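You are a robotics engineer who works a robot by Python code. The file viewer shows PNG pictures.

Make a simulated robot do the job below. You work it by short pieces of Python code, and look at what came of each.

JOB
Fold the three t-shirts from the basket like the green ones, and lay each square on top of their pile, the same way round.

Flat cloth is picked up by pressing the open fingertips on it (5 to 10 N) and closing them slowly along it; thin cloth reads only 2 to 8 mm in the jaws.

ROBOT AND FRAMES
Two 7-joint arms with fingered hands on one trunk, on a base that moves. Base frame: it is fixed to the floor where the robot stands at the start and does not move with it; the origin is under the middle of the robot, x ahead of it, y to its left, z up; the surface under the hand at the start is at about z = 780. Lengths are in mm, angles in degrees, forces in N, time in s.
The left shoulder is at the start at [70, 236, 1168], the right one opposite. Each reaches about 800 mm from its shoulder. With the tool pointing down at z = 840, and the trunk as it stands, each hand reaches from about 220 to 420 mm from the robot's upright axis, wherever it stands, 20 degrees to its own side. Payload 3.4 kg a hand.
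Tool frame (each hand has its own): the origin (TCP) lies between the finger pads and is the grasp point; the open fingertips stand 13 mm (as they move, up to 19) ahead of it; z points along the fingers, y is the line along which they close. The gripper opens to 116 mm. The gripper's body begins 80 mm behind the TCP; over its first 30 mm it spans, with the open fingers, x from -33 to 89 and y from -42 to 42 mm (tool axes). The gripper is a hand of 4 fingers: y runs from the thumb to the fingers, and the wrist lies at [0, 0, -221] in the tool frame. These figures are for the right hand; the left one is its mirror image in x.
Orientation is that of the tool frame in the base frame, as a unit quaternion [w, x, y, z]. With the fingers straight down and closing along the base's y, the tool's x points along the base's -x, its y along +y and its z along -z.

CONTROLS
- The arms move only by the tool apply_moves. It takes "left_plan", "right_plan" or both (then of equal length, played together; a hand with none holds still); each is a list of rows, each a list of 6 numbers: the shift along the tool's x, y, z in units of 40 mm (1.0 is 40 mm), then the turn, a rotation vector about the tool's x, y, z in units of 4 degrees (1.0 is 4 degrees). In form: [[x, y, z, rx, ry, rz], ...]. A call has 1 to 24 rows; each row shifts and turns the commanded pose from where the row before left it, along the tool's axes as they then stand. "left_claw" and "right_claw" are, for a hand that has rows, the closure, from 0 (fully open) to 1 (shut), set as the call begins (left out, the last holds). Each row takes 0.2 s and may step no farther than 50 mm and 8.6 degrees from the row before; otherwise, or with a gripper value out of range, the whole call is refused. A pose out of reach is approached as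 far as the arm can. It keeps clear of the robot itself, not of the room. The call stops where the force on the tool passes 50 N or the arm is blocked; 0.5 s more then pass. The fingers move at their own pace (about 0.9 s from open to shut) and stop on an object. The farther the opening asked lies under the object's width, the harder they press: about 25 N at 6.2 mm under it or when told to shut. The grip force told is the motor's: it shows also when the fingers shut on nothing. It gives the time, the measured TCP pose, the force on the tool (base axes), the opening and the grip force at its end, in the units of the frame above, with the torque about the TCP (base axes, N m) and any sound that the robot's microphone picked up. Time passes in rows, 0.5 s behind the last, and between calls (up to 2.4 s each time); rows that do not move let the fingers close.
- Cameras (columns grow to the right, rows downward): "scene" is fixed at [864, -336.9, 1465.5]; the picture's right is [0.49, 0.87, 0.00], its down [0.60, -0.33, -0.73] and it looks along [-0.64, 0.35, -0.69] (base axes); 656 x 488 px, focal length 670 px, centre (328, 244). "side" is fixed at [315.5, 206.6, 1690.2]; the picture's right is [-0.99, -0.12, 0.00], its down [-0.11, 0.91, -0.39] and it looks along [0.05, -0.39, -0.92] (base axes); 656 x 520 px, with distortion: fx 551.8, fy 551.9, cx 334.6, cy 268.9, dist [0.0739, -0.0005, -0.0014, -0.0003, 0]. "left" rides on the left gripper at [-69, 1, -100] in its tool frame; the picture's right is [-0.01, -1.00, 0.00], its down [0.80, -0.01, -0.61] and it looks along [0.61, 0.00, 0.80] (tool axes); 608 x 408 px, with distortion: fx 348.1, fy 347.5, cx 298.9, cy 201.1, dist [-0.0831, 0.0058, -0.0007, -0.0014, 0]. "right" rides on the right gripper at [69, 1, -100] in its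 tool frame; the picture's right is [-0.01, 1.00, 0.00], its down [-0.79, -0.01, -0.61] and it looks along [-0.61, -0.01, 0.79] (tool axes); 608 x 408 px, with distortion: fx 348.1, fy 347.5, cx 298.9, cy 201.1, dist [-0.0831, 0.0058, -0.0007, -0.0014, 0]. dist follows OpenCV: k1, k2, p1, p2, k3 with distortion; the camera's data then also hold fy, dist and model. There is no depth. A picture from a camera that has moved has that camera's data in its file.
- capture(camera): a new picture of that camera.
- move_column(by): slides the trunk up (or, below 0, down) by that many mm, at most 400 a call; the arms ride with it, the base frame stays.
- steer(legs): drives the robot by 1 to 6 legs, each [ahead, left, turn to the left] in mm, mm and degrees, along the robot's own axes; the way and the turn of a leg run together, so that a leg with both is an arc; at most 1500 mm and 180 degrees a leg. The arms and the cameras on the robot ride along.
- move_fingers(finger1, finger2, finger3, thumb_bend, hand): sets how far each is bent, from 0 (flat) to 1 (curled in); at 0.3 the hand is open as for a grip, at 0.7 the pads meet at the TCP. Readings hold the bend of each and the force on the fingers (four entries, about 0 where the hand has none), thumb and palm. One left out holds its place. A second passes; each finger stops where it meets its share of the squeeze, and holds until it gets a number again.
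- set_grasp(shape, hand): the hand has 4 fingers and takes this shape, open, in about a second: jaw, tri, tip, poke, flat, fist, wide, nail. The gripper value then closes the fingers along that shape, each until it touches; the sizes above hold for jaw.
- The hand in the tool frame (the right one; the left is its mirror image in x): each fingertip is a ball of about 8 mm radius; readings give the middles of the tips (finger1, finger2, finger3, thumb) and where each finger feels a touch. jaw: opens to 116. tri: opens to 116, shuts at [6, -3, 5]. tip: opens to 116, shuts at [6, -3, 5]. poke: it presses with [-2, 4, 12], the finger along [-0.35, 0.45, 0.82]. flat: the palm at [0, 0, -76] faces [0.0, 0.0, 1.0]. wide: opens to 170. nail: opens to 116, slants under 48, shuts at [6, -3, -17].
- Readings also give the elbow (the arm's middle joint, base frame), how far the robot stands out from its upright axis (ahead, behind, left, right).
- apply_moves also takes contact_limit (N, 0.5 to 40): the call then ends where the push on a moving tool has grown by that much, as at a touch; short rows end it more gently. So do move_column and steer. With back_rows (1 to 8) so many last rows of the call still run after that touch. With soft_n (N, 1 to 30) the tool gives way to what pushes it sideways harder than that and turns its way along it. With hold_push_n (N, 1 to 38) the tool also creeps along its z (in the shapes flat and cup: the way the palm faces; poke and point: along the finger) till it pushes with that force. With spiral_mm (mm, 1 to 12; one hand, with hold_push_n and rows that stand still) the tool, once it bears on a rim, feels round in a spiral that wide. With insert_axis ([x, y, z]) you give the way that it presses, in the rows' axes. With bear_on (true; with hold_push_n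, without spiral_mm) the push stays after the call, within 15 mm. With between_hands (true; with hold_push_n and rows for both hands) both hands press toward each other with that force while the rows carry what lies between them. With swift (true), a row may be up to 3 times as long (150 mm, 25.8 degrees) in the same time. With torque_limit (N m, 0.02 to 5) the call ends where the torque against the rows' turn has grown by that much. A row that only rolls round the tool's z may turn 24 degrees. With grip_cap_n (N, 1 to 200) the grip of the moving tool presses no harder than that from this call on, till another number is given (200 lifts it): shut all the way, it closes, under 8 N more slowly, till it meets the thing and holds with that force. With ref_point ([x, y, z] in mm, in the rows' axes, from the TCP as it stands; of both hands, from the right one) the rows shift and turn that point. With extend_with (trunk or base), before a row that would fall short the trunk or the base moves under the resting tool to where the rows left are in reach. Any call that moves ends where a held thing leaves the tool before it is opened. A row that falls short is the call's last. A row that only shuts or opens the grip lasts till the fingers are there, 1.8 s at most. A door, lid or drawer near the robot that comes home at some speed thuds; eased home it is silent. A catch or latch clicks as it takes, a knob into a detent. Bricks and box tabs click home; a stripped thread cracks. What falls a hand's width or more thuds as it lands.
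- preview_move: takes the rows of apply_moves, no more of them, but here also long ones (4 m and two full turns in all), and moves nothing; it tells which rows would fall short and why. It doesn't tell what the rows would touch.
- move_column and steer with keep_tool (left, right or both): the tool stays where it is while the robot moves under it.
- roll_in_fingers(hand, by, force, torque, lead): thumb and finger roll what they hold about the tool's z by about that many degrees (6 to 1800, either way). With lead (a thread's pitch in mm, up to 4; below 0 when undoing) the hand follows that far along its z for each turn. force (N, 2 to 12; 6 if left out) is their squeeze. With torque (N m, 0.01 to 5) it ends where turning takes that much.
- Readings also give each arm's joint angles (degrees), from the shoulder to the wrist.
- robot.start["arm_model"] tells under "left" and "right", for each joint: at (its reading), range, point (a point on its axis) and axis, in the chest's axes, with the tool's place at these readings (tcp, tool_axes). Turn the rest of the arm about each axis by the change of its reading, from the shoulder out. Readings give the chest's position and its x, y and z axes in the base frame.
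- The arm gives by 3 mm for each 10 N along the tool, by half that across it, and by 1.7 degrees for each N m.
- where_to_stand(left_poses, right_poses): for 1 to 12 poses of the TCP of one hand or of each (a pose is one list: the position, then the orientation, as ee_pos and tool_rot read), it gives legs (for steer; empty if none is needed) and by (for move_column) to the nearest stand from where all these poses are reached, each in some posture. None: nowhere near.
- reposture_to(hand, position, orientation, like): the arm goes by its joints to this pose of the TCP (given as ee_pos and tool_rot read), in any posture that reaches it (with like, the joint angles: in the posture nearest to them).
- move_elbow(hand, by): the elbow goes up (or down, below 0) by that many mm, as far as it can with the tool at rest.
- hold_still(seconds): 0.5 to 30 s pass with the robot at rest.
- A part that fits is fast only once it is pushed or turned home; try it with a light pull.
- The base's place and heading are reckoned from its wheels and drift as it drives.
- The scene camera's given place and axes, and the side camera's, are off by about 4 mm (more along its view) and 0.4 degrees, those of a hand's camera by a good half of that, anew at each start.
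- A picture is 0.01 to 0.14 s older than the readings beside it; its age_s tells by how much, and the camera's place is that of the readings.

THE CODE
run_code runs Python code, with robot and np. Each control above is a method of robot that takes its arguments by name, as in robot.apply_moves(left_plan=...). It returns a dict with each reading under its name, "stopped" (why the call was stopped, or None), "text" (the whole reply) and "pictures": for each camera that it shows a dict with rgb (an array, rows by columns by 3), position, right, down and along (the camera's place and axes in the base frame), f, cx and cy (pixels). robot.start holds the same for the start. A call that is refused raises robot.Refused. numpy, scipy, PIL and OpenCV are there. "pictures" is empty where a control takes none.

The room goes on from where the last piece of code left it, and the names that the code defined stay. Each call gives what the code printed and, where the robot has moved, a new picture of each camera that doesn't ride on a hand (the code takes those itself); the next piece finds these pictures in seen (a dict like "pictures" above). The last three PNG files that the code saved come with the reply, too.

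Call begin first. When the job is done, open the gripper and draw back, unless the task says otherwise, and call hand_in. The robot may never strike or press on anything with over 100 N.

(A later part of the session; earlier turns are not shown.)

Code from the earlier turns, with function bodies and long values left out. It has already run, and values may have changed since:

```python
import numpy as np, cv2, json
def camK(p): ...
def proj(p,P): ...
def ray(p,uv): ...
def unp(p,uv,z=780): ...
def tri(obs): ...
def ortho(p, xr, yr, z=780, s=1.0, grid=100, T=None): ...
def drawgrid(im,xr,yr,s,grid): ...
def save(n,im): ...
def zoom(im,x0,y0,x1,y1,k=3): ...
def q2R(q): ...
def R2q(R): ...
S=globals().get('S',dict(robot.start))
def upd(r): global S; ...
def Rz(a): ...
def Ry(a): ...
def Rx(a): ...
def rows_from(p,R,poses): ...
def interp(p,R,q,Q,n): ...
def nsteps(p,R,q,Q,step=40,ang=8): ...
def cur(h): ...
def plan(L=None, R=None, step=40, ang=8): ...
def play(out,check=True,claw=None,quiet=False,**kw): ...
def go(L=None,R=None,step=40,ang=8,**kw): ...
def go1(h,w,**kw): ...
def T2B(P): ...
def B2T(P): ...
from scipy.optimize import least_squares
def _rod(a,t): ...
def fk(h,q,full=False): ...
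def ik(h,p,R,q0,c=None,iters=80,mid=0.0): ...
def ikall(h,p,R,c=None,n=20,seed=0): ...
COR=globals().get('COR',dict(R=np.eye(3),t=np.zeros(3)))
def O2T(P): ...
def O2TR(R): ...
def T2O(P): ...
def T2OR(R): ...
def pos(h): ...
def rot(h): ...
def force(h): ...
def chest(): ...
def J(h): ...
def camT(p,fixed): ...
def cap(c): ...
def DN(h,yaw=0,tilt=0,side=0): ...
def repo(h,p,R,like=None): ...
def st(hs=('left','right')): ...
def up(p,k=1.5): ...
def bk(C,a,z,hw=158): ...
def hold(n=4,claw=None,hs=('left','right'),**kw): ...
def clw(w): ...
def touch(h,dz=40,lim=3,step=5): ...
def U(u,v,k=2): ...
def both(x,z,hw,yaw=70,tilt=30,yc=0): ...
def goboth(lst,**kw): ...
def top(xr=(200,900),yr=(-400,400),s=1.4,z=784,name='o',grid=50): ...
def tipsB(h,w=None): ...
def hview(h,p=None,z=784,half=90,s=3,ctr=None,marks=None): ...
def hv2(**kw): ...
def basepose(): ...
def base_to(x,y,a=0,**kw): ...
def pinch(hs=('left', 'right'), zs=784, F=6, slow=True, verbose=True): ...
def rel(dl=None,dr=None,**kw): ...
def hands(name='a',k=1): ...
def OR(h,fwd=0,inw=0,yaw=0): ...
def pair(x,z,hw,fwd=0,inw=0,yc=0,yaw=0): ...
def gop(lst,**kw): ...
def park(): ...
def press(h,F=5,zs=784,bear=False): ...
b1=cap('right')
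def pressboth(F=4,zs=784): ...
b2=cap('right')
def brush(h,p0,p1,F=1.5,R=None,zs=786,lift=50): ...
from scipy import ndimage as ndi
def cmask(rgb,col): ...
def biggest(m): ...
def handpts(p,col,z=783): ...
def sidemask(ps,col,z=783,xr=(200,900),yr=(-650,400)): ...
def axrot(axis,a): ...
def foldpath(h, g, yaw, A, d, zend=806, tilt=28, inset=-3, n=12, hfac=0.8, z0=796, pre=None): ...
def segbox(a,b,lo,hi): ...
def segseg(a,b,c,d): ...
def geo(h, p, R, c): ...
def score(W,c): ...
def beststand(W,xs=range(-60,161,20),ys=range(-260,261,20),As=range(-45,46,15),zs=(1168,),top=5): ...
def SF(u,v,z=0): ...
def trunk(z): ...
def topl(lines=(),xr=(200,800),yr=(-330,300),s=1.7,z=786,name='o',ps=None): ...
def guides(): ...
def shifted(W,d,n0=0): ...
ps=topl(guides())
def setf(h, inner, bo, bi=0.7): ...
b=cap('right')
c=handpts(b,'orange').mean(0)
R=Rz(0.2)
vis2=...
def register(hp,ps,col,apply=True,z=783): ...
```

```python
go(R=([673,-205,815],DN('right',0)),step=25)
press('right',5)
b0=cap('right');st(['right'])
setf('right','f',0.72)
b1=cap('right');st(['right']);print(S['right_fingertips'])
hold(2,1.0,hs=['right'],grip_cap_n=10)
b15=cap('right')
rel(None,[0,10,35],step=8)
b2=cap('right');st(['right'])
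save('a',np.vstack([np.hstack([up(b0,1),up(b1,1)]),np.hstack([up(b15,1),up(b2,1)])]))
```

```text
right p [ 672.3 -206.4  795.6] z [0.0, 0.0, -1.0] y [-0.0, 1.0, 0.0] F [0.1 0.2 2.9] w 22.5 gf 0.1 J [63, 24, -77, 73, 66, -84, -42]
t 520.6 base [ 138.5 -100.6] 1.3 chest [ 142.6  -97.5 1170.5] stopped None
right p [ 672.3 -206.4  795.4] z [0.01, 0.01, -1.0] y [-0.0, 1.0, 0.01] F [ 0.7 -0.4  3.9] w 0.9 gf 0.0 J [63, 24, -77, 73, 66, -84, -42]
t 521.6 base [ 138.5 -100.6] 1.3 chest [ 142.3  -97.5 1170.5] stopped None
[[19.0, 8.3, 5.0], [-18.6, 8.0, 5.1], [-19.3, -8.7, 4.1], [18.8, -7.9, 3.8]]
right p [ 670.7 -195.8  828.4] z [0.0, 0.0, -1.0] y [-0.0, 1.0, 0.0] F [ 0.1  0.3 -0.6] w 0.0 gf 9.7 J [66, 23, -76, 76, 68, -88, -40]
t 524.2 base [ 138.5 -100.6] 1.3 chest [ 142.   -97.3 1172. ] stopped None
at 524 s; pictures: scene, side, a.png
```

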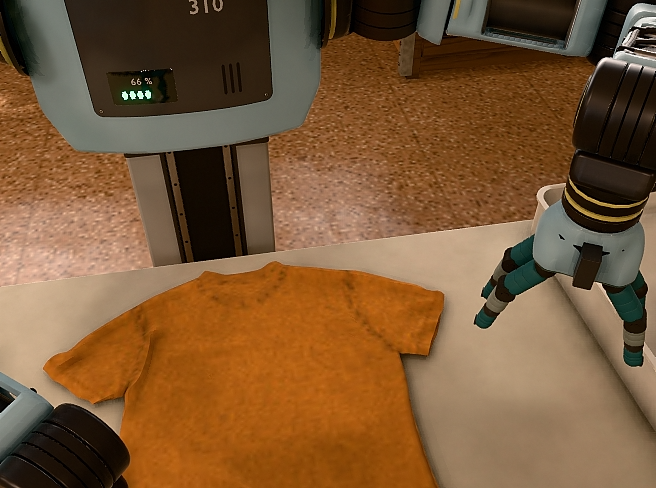

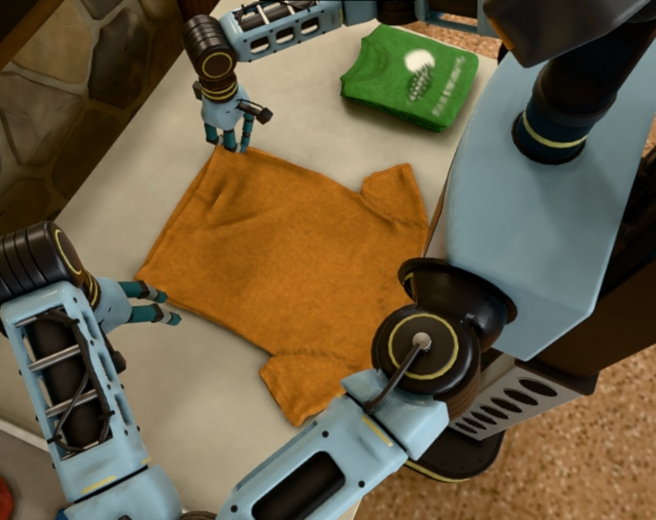

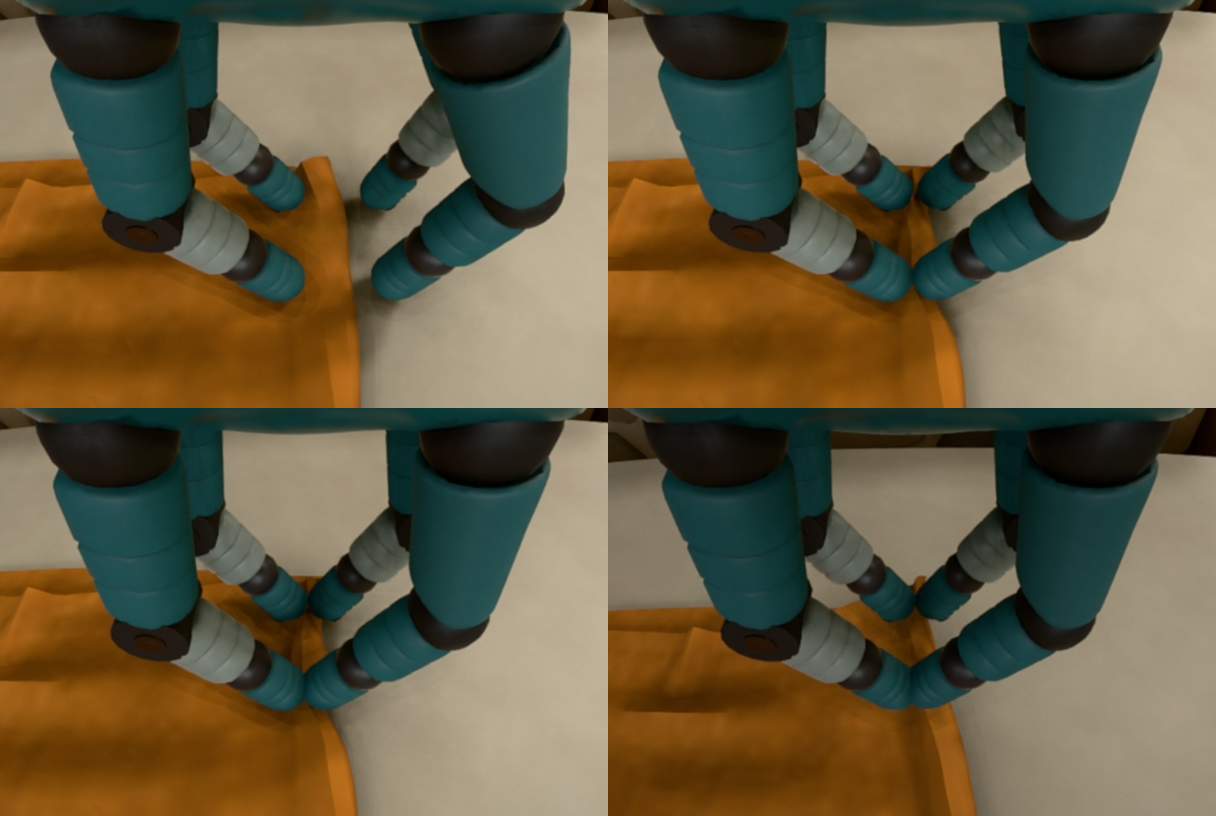

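```python
go(R=([673,-206,798],DN('right',0)),step=8)
setf('right','f',0.55)
rel(None,[0,0,80],step=20)
go(L=([500,150,1000],DN('left',0)),R=([620,-280,950],DN('right',0)),claw=0)
O=np.array([231,-47,0.]);ax=0.3
ps=topl(guides())
base_to(140,-185,10);trunk(1130)
go(L=[([540,-80,930],DN('left',20)),([385,-275,890],DN('left',45))],R=[([660,-280,930],DN('right',0)),([675,-207,890],DN('right',0))])
a,b=cap('left'),cap('right');register([a,b],ps,'orange');st()
a,b=cap('left'),cap('right')
save('h',np.hstack([hview('left',a,half=70,s=4,marks=[]),hview('right',b,half=70,s=4,marks=[])]))
```

```text
reg [-0.78, 1.54, -0.36] n 1072 med 1.6
left p [ 379.5 -272.8  889. ] z [-0.0, 0.01, -1.0] y [0.7, -0.71, -0.01] F [-0.9 -0.4 -0.4] w 115.7 gf 0.1 J [76, -12, -87, 107, 78, -100, 62]
right p [ 674.9 -207.2  889.9] z [0.0, 0.0, -1.0] y [0.01, 1.0, 0.0] F [ 0.4 -0.3 -0.2] w 115.3 gf 0.0 J [73, 28, -70, 87, 74, -100, -25]
t 538.4 base [ 147. -185.] 11.3 chest [ 150.6 -183.  1129.9] stopped None
at 538 s; pictures: scene, side, o.png, h.png
```

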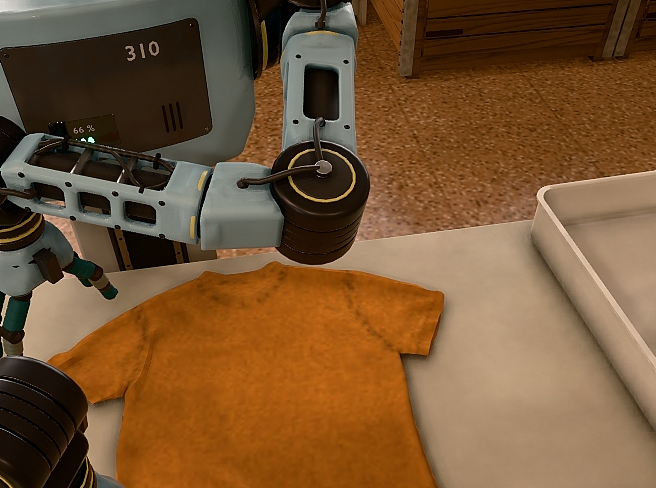

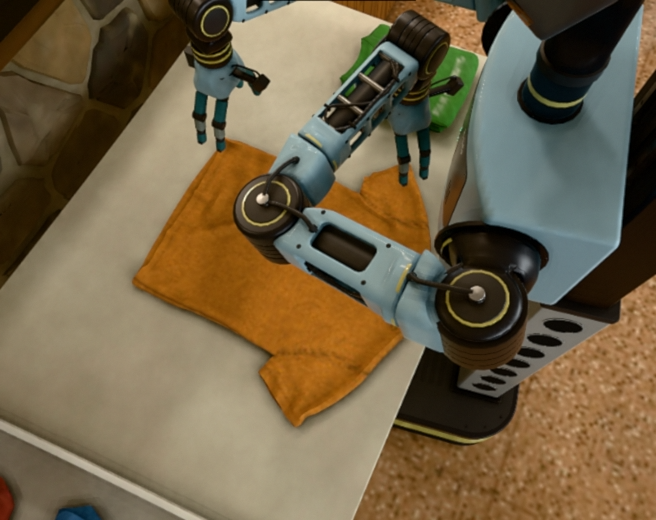

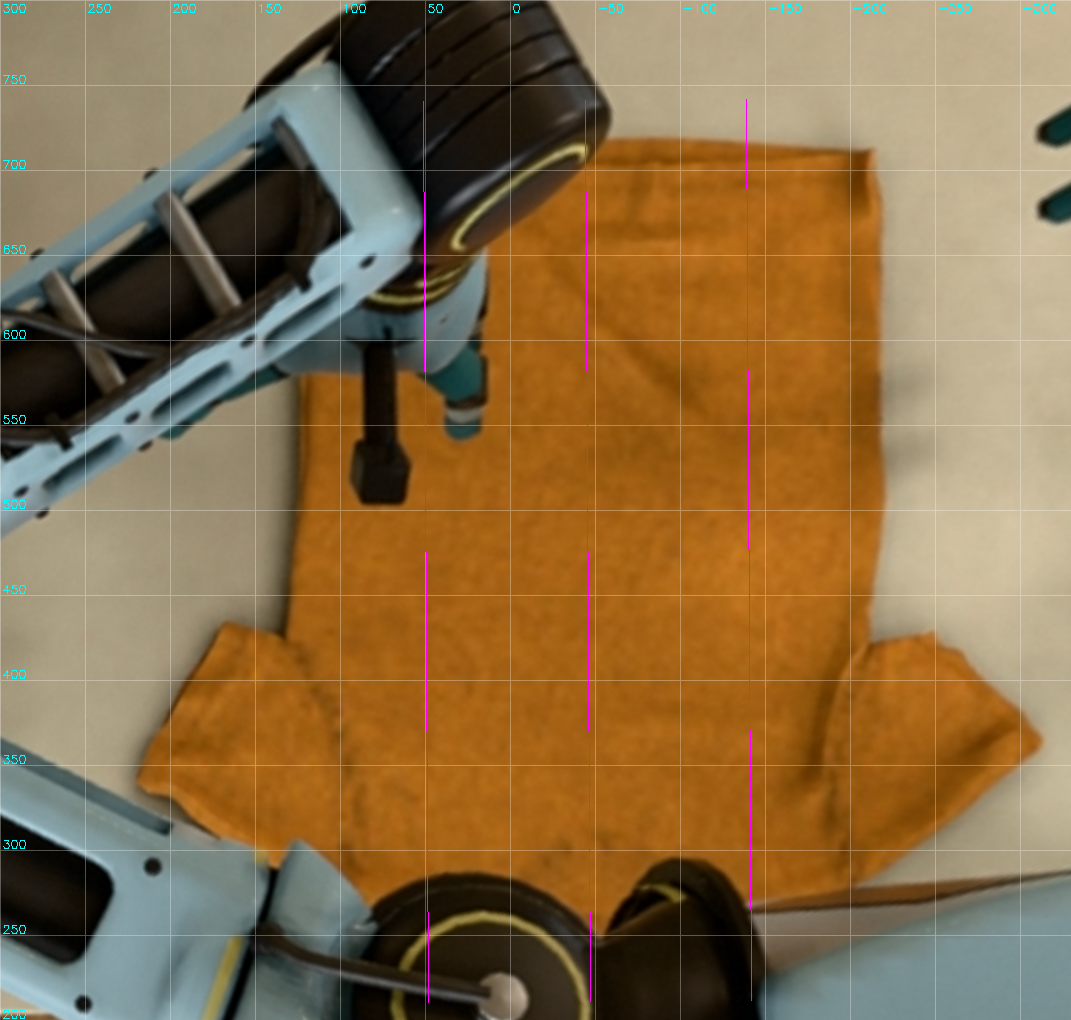

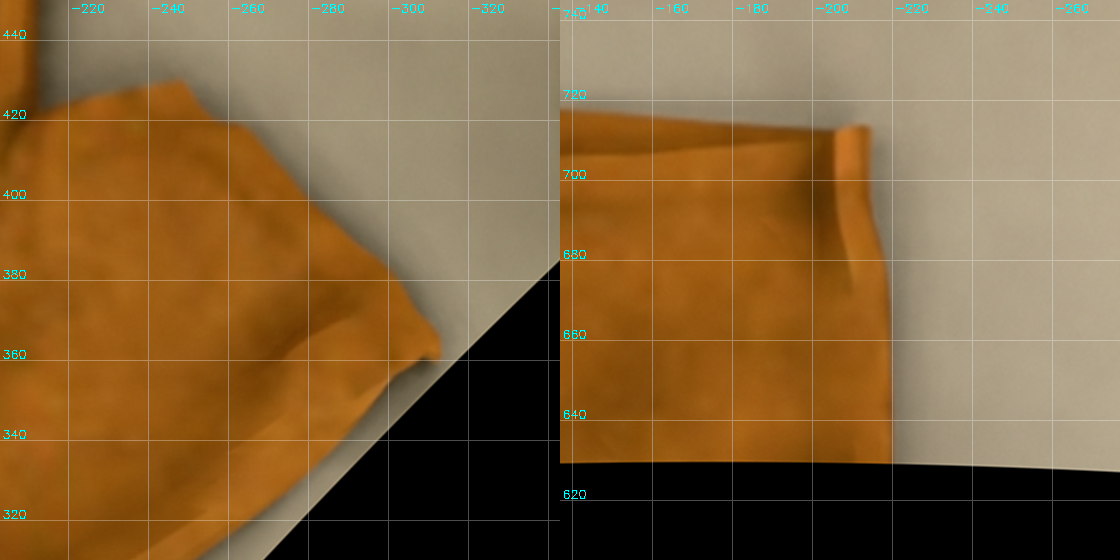

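```python
def pinch1(inner,bo=0.54,F=5,zs=784,cap_n=10):
    # inner: {hand:'f'|'t'}; hands hover at their pinch spots with fingers set
    hs=list(inner)
    W={}
    for h in hs:
        p,R=cur(h); W['L' if h=='left' else 'R']=([p[0],p[1],zs+20],R)
    go(step=15,**W)
    hold(5,None,hs=hs,hold_push_n=F)
    for i in range(4):
        if all(force(h)[2]>F*0.6 for h in hs): break
        hold(3,None,hs=hs,hold_push_n=F)
    z0={h:(float(round(pos(h)[2],1)),float(round(force(h)[2],1))) for h in hs}
    for h in hs: setf(h,inner[h],0.72)
    hold(2,1.0,hs=hs,grip_cap_n=cap_n)
    print('pressed',z0,{h:(S[h+'_grip_width'],pos(h).round(1).tolist()) for h in hs})
gc=np.array([375,-276.]);gh=np.array([674,-199.])
inn={'left':'t','right':'f'}
for h in inn:setf(h,inn[h],0.54)
go(L=([*gc,850],DN('left',42)),R=([*gh,850],DN('right',0)),step=20)
go(L=([*gc,820],DN('left',42)),R=([*gh,820],DN('right',0)),step=15)
pinch1(inn)
A=SF(0,-97)
WL=foldpath('left',pos('left')[:2],42,A,ax,tilt=25,zend=809,inset=2,hfac=.85)
WL=[(p,Ry(16*np.clip((i-3)/5,0,1))@R) for i,(p,R) in enumerate(WL)]
WR=foldpath('right',pos('right')[:2],0,A,ax,tilt=25,zend=806,inset=2,hfac=.85)
WR=[(p,Ry(-8*(i+1)/12)@R) for i,(p,R) in enumerate(WR)]
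o=plan(WL,WR,step=30)
print(robot.preview_move(**{h+'_plan':rows_from(*cur(h),o[h]) for h in o})['text'][:300])
go(L=WL[:3],R=WR[:3],step=10)
hands();st()
```

```text
pressed {'left': (794.1, 3.8), 'right': (795.8, 3.6)} {'left': (0.0, [375.3, -274.0, 795.8]), 'right': (0.0, [673.4, -199.3, 796.0])}
left hand would fall short: row 4, 5, 6, 7, 8, 9, 10, 11, 12, 13, 14, 15, 16, 17, 18 (row 4: the arm would meet the robot's body; short by 5.0 mm and 1.0 degrees; another posture of the arm reaches the last pose; with extend_with the robot looks for a place from which the rows are in reach)
right ha
PREVIEW: ["left hand would fall short: row 8, 9, 10, 11, 12 (row 8: the arm would meet the robot's body; short by 5.0 mm and 1.0 degrees; the last pose is in reach with the trunk moved by 50.0 mm; with extend_with the robot looks for a place from which the rows are in reach)"]
Traceback (most recent call last):
  File "code69", line 30, in <module>
    go(L=WL[:3],R=WR[:3],step=10)
    ~~^^^^^^^^^^^^^^^^^^^^^^^^^^^
RuntimeError: would fall short
at 551 s; pictures: scene, side
```

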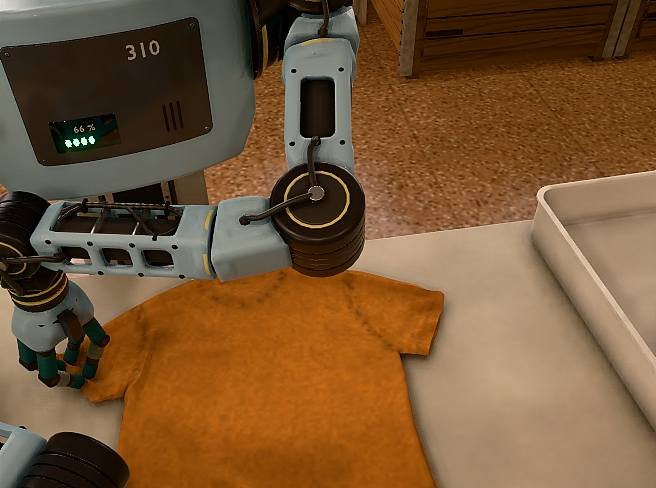

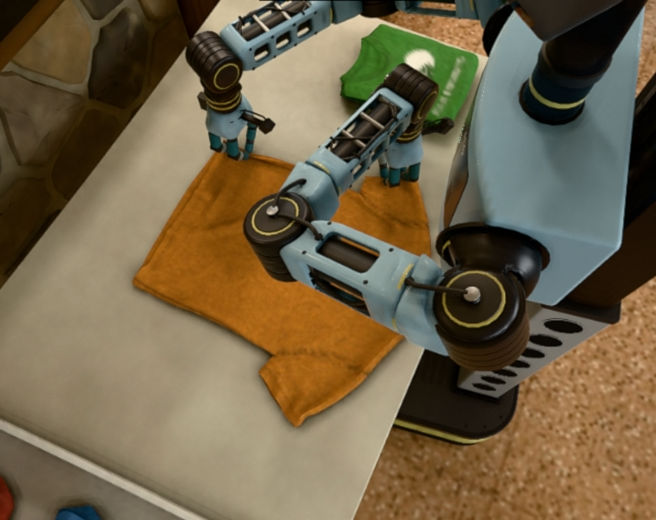

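```python
def pvw(L,R,step=40):
    o=plan(L,R,step=step)
    t=robot.preview_move(**{h+'_plan':rows_from(*cur(h),o[h])[:24] for h in o})['text']
    l=[x for x in t.split('\n') if 'fall short' in x]; print(l if l else 'ok',len(next(iter(o.values())))); return not l
WL0=foldpath('left',pos('left')[:2],42,A,ax,tilt=25,zend=809,inset=2,hfac=.85)
WL=[(p,Ry(18*np.clip((i+1)/3,0,1))@R) for i,(p,R) in enumerate(WL0)]
if pvw(WL,WR):
    go(L=WL[:3],R=WR[:3],step=10)
    hands();st()
```

```text
["right hand would fall short: row 15 (row 15: the arm would meet the robot's body; short by 11.0 mm and 1.0 degrees; the last pose is in reach with the trunk moved by -50.0 mm; with extend_with the robot looks for a place from which the rows are in reach)"] 15
at 551 s; pictures: scene, side
```

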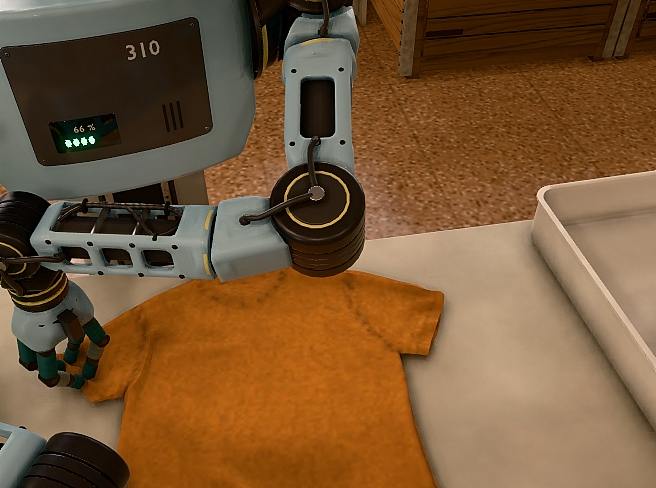

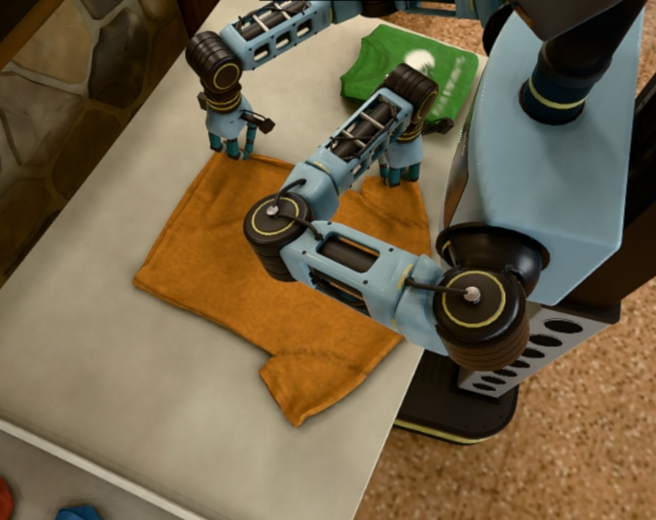

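```python
for tl,fw in ((25,0),(22,3),(20,0),(18,0),(15,0)):
    WR=foldpath('right',pos('right')[:2],0,A,ax,tilt=tl,zend=805,inset=2,hfac=.85)
    WR=[(p,Ry(-fw*(i+1)/12)@R) for i,(p,R) in enumerate(WR)]
    if pvw(WL,WR): break
print(tl,fw)
go(L=WL[:3],R=WR[:3],step=10)
hands();st()
```

```text
['right hand would fall short: row 13, 14, 15 (row 13: joint 2 at its end (1 is at the shoulder); short by 7.0 mm and 1.0 degrees; no clear posture reaches the last pose from here; it does with the base 100.0 mm ahead and 0.0 to the left; it does with the tool turned by [29.0, -8.0, 0.0] degrees about the base axes; with extend_with the robot looks for a place from which the rows are in reach)'] 15
["right hand would fall short: row 15 (row 15: the arm would meet the robot's body; short by 11.0 mm and 0.0 degrees; the last pose is in reach with the trunk moved by -50.0 mm; with extend_with the robot looks for a place from which the rows are in reach)"] 15
["right hand would fall short: row 14, 15 (row 14: the arm would meet the robot's body; short by 3.0 mm and 0.0 degrees; the last pose is in reach with the trunk moved by -50.0 mm; with extend_with the robot looks for a place from which the rows are in reach)"] 15
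["right hand would fall short: row 15 (row 15: the arm would meet the robot's body; short by 6.0 mm and 0.0 degrees; the last pose is in reach with the trunk moved by -50.0 mm; with extend_with the robot looks for a place from which the rows are in reach)"] 15
ok 15
15 0
left p [ 376.4 -226.1  877. ] z [-0.3, -0.13, -0.95] y [0.38, -0.93, 0.0] F [ 0.  -0.5 -0.8] w 0.0 gf 9.5 J [70, 5, -84, 112, 90, -92, 28]
right p [ 673.7 -176.4  830. ] z [-0.0, -0.07, -1.0] y [-0.0, 1.0, -0.07] F [ 0.4 -0.1 -0.6] w 0.0 gf 10.4 J [69, 20, -74, 78, 67, -98, -26]
t 553.7 base [ 147. -185.] 11.3 chest [ 151.1 -181.9 1129.1] stopped None
at 554 s; pictures: scene, side, a.png
```

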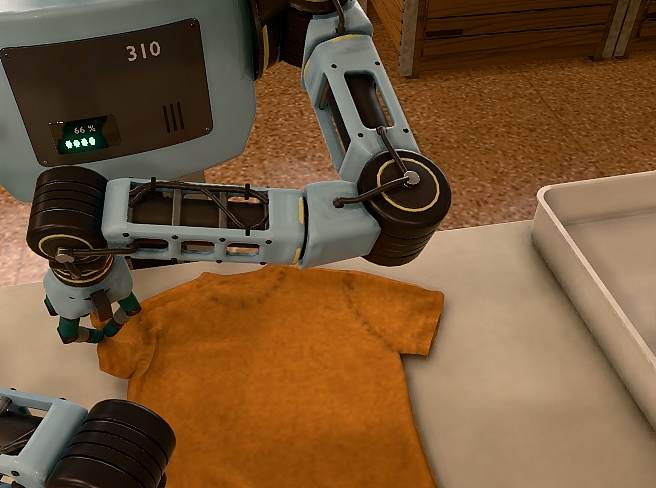

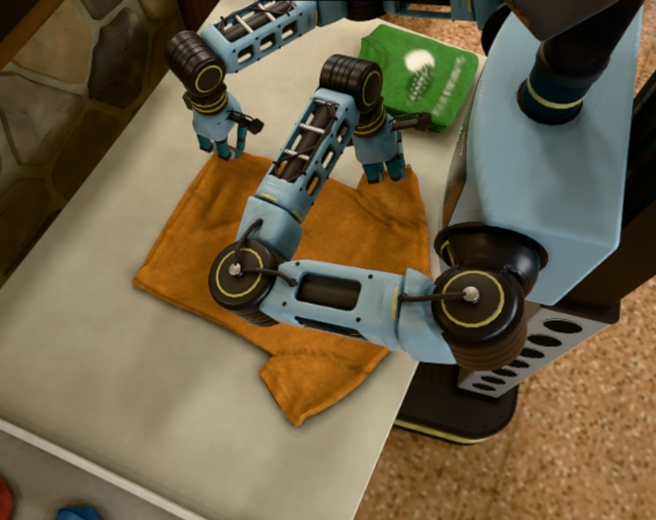

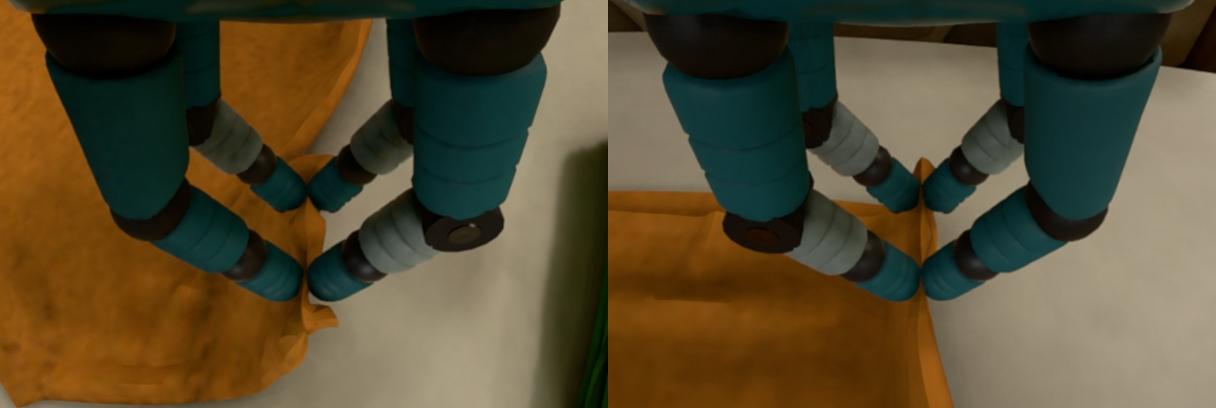

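```python
go(L=WL[3:],R=WR[3:],step=12)
hands();ps=topl(guides());st()
```

```text
left p [373.9 -10.8 808.4] z [-0.28, -0.42, -0.86] y [-0.53, -0.68, 0.5] F [-0.6 -0.6  0.6] w 0.0 gf 10.3 J [46, 65, -72, 132, 91, -75, -77]
right p [671.5 -81.9 805.3] z [0.0, -0.26, -0.97] y [-0.01, 0.97, -0.26] F [-0.7 -0.6 -0.5] w 0.0 gf 10.4 J [74, -14, -80, 34, 62, -97, -33]
t 561.0 base [ 147. -185.] 11.3 chest [ 149.9 -180.7 1130.2] stopped None
at 561 s; pictures: scene, side, a.png, o.png
```

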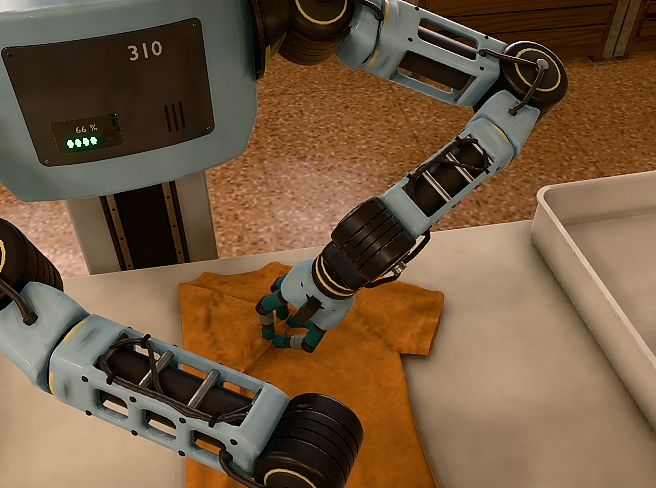

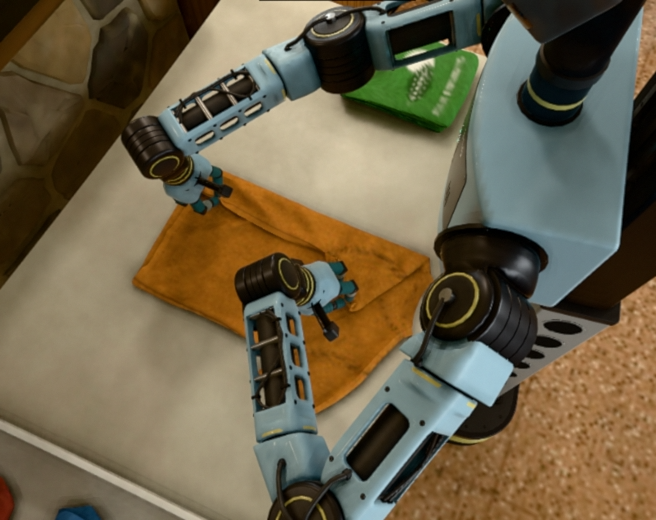

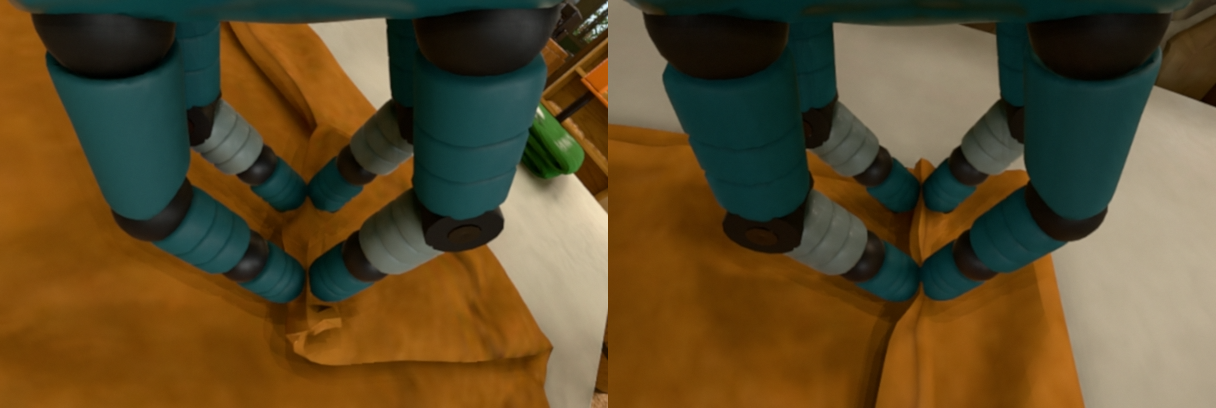

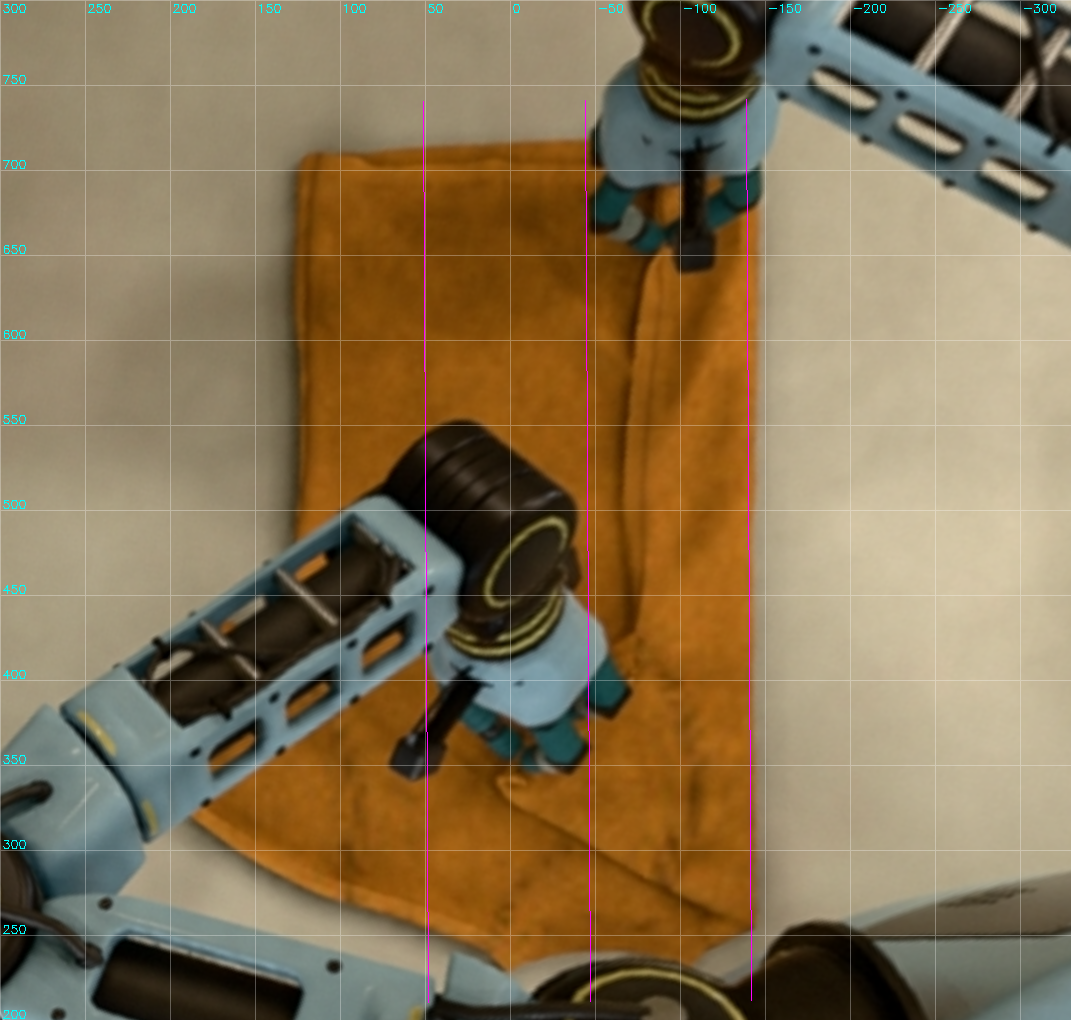

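```python
rel([0,3,0],[0,7,0],step=4)
for h in inn:setf(h,inn[h],0.6)
go(L=(pos('left')+[12,22,3],None),R=(pos('right')+[0,22,3],DN('right',0,0,-5)),step=6,check=False)
rel([5,8,50],[-10,0,50],step=15,check=False)
go(L=([480,100,980],DN('left',-20)),R=([620,-250,960],DN('right',10)))
base_to(30,-20,0);trunk(1168)
park();ps=topl(guides())
```

```text
STOPPED stopped in row 5 (left hand): the held thing left the tool; the commanded pose is now the measured one
at 576 s; pictures: scene, side, o.png
```

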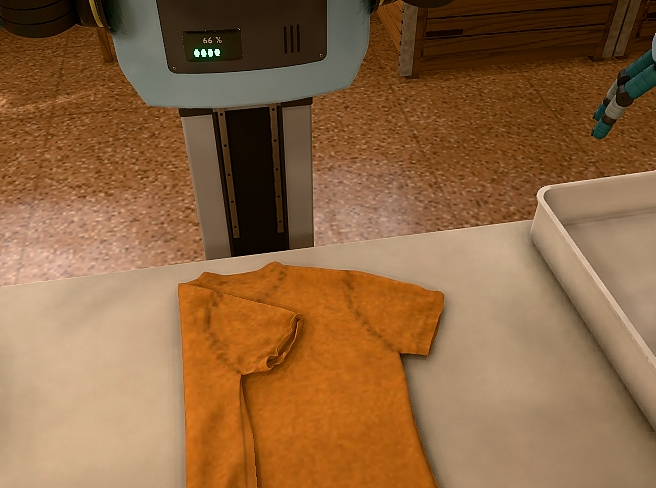

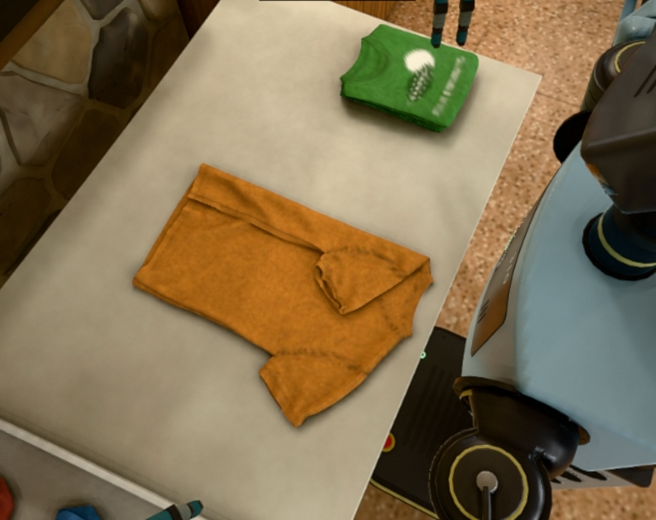

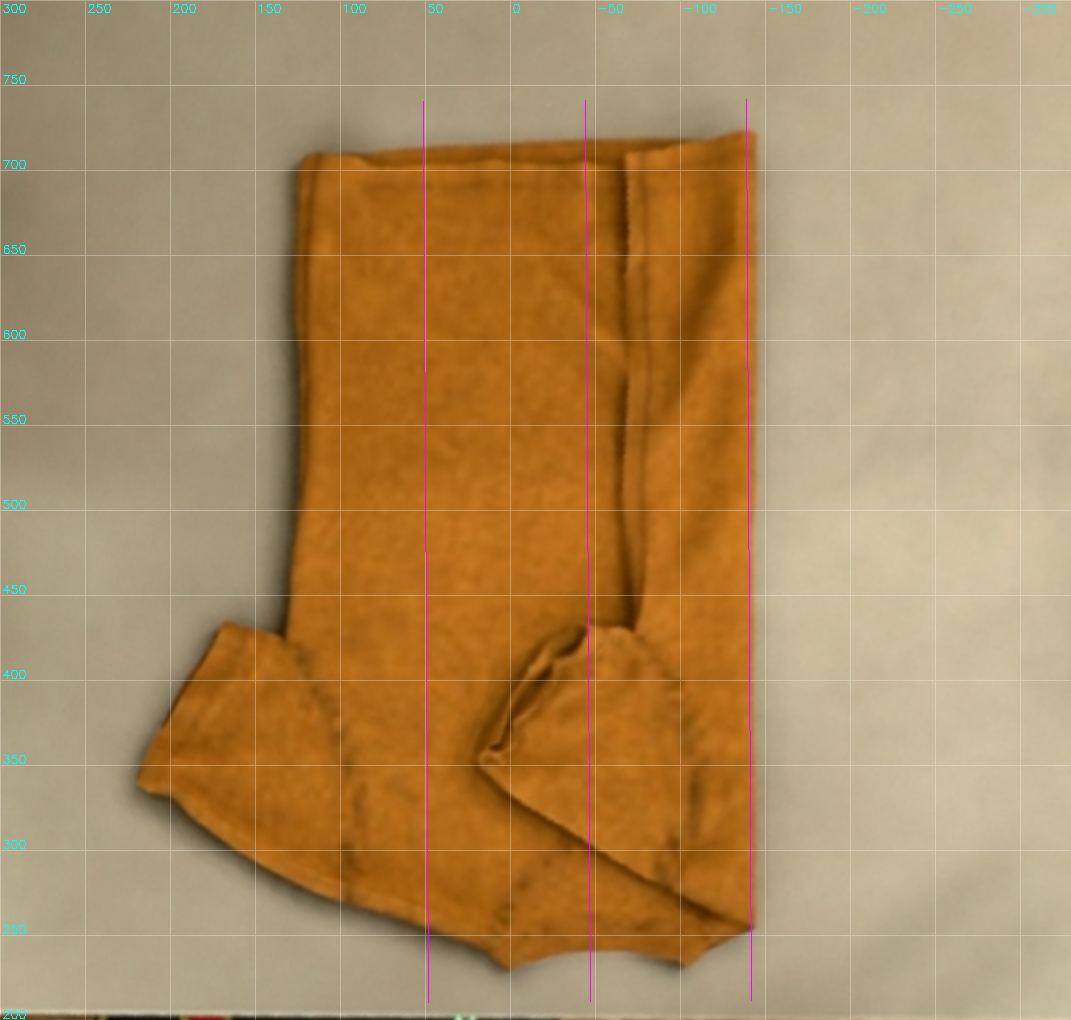

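```python
go(L=([480,230,1000],DN('left',0)),R=([480,-200,1000],DN('right',0)))
base_to(140,85,-14);trunk(1125)
go(L=[([660,200,930],DN('left',0)),([670,112,890],DN('left',0))],R=[([520,-20,930],DN('right',-10)),([385,150,890],DN('right',-27,-10))])
a,b=cap('left'),cap('right');register([a,b],ps,'orange');st()
a,b=cap('left'),cap('right')
save('h',np.hstack([hview('left',a,half=70,s=4,marks=[]),hview('right',b,half=70,s=4,marks=[],ctr=[385,180])]))
```

```text
reg [0.79, 0.32, 0.41] n 721 med 1.59
left p [672.3 113.3 889.1] z [-0.0, -0.0, -1.0] y [0.01, -1.0, 0.0] F [-0.9  0.1 -0.2] w 114.7 gf 0.0 J [72, 39, -69, 96, 77, -101, -23]
right p [383.8 147.  890.3] z [-0.16, 0.08, -0.98] y [0.44, 0.9, -0.0] F [-0.7  0.7 -0.2] w 115.9 gf 0.0 J [76, -9, -85, 105, 87, -94, 36]
t 584.3 base [144.8  71.1] -12.6 chest [ 153.9   70.4 1122. ] stopped None
at 584 s; pictures: scene, side, h.png
```

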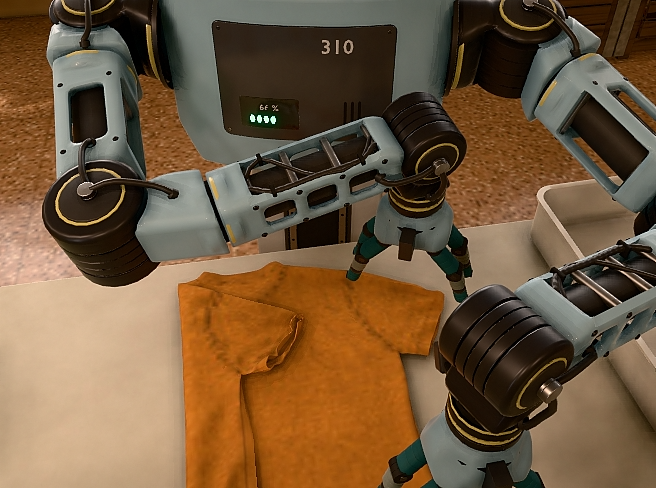

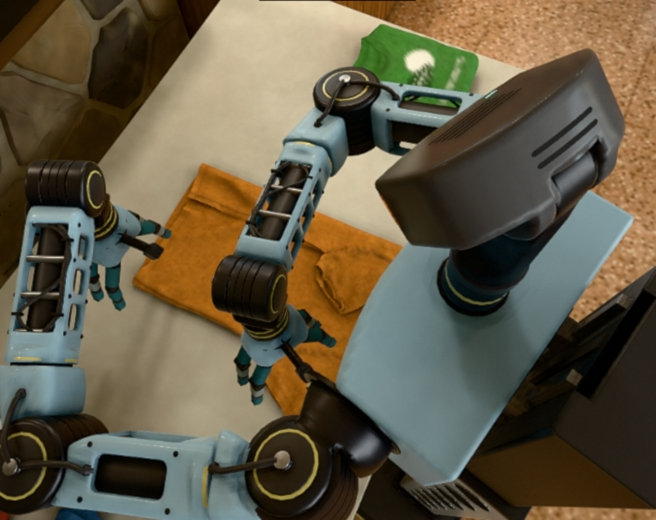

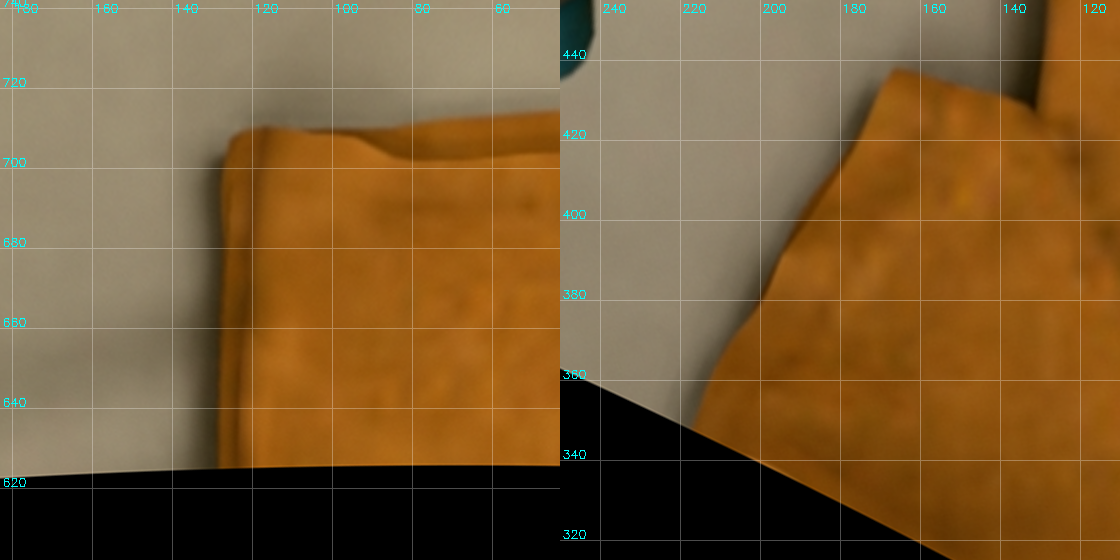

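```python
gc=np.array([365,187.]);gh=np.array([672,109.])
inn={'left':'f','right':'t'}
for h in inn:setf(h,inn[h],0.54)
go(L=([*gh,850],DN('left',0)),R=([*gc,850],DN('right',-27,-4)),step=20)
go(L=([*gh,820],DN('left',0)),R=([*gc,820],DN('right',-27)),step=15)
pinch1(inn)
A=SF(0,93.5)
def mkfold(near,far,yawn,yawf,A,zn=809,zf=805,tn=25):
    for lean,tf,fw in ((18,22,4),(18,18,0),(22,18,0),(22,15,0),(26,15,0),(22,10,0),(26,10,0)):
        W={}
        W[near]=[(p,Ry(lean*np.clip((i+1)/3,0,1))@R) for i,(p,R) in enumerate(foldpath(near,pos(near)[:2],yawn,A,ax,tilt=tn,zend=zn,inset=2,hfac=.85))]
        W[far]=[(p,Ry(-fw*(i+1)/12)@R) for i,(p,R) in enumerate(foldpath(far,pos(far)[:2],yawf,A,ax,tilt=tf,zend=zf,inset=0,hfac=.85))]
        if pvw(W['left'],W['right']): print(lean,tf,fw);return W['left'],W['right']
    raise RuntimeError('no path')
WL,WR=mkfold('right','left',-27,0,A,zn=815)
go(L=WL[:3],R=WR[:3],step=10)
hands();st()
```

```text
PREVIEW: ["right hand would fall short: row 1, 2, 3 (row 1: the arm would meet the robot's body; short by 9.0 mm and 1.0 degrees; another posture of the arm reaches the last pose; with extend_with the robot looks for a place from which the rows are in reach)"]
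Traceback (most recent call last):
  File "code75", line 5, in <module>
    go(L=([*gh,850],DN('left',0)),R=([*gc,850],DN('right',-27,-4)),step=20)
    ~~^^^^^^^^^^^^^^^^^^^^^^^^^^^^^^^^^^^^^^^^^^^^^^^^^^^^^^^^^^^^^^^^^^^^^
RuntimeError: would fall short
at 587 s; pictures: scene, side
```

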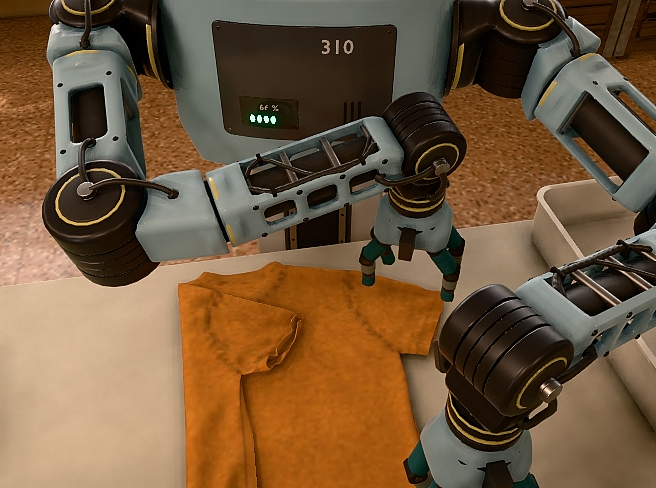

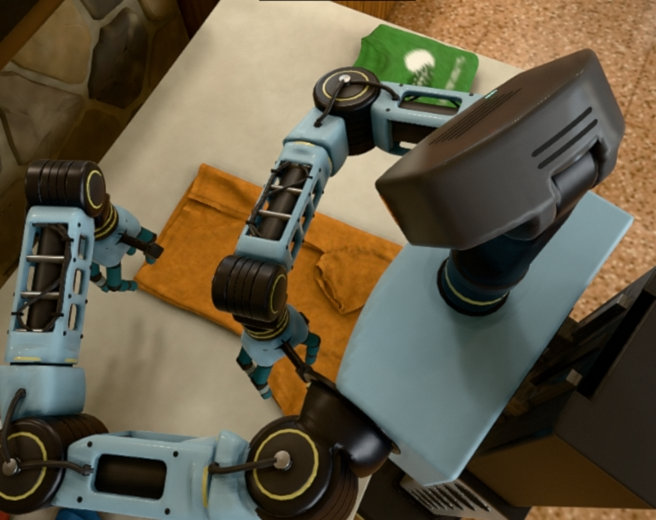

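```python
upd(robot.steer(legs=[[-35,0,0]],keep_tool='both'))
go(L=([*gh,850],DN('left',0)),R=([*gc,850],DN('right',-27,-4)),step=20)
hv2(half=60,s=4)
go(L=([*gh,820],DN('left',0)),R=([*gc,820],DN('right',-27)),step=15)
pinch1(inn)
A=SF(0,93.5)
def mkfold(near,far,yawn,yawf,A,zn=809,zf=805,tn=25):
    for lean,tf,fw in ((18,22,4),(18,18,0),(22,18,0),(22,15,0),(26,15,0),(22,10,0),(26,10,0),(15,10,6),(15,5,6)):
        W={}
        W[near]=[(p,Ry(lean*np.clip((i+1)/3,0,1))@R) for i,(p,R) in enumerate(foldpath(near,pos(near)[:2],yawn,A,ax,tilt=tn,zend=zn,inset=2,hfac=.85))]
        W[far]=[(p,Ry(-fw*(i+1)/12)@R) for i,(p,R) in enumerate(foldpath(far,pos(far)[:2],yawf,A,ax,tilt=tf,zend=zf,inset=0,hfac=.85))]
        if pvw(W['left'],W['right']): print(lean,tf,fw);return W['left'],W['right']
    raise RuntimeError('no path')
WL,WR=mkfold('right','left',-27,0,A,zn=815)
go(L=WL[:3],R=WR[:3],step=10)
hands();st()
```

```text
pressed {'left': (795.1, 3.8), 'right': (795.0, 5.2)} {'left': (0.0, [672.1, 109.0, 796.3]), 'right': (0.0, [366.4, 186.6, 795.0])}
["left hand would fall short: row 12 (row 12: the arm would meet the robot's body; short by 3.0 mm and 0.0 degrees; the last pose is in reach with the trunk moved by -50.0 mm; with extend_with the robot looks for a place from which the rows are in reach)"] 12
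ok 12
18 18 0
left p [673.4  89.  831.3] z [0.0, 0.1, -1.0] y [0.0, -1.0, -0.1] F [0.5 0.1 0.3] w 0.0 gf 10.0 J [71, 25, -74, 76, 69, -98, -28]
right p [367.2 136.2 882. ] z [-0.3, 0.13, -0.94] y [0.26, 0.97, 0.04] F [-0.2  0.4 -0.4] w 0.0 gf 10.2 J [72, -2, -84, 101, 92, -93, 14]
t 602.6 base [118.8  75.3] -12.7 chest [ 120.1   76.9 1125.8] stopped None
at 603 s; pictures: scene, side, h.png, a.png
```

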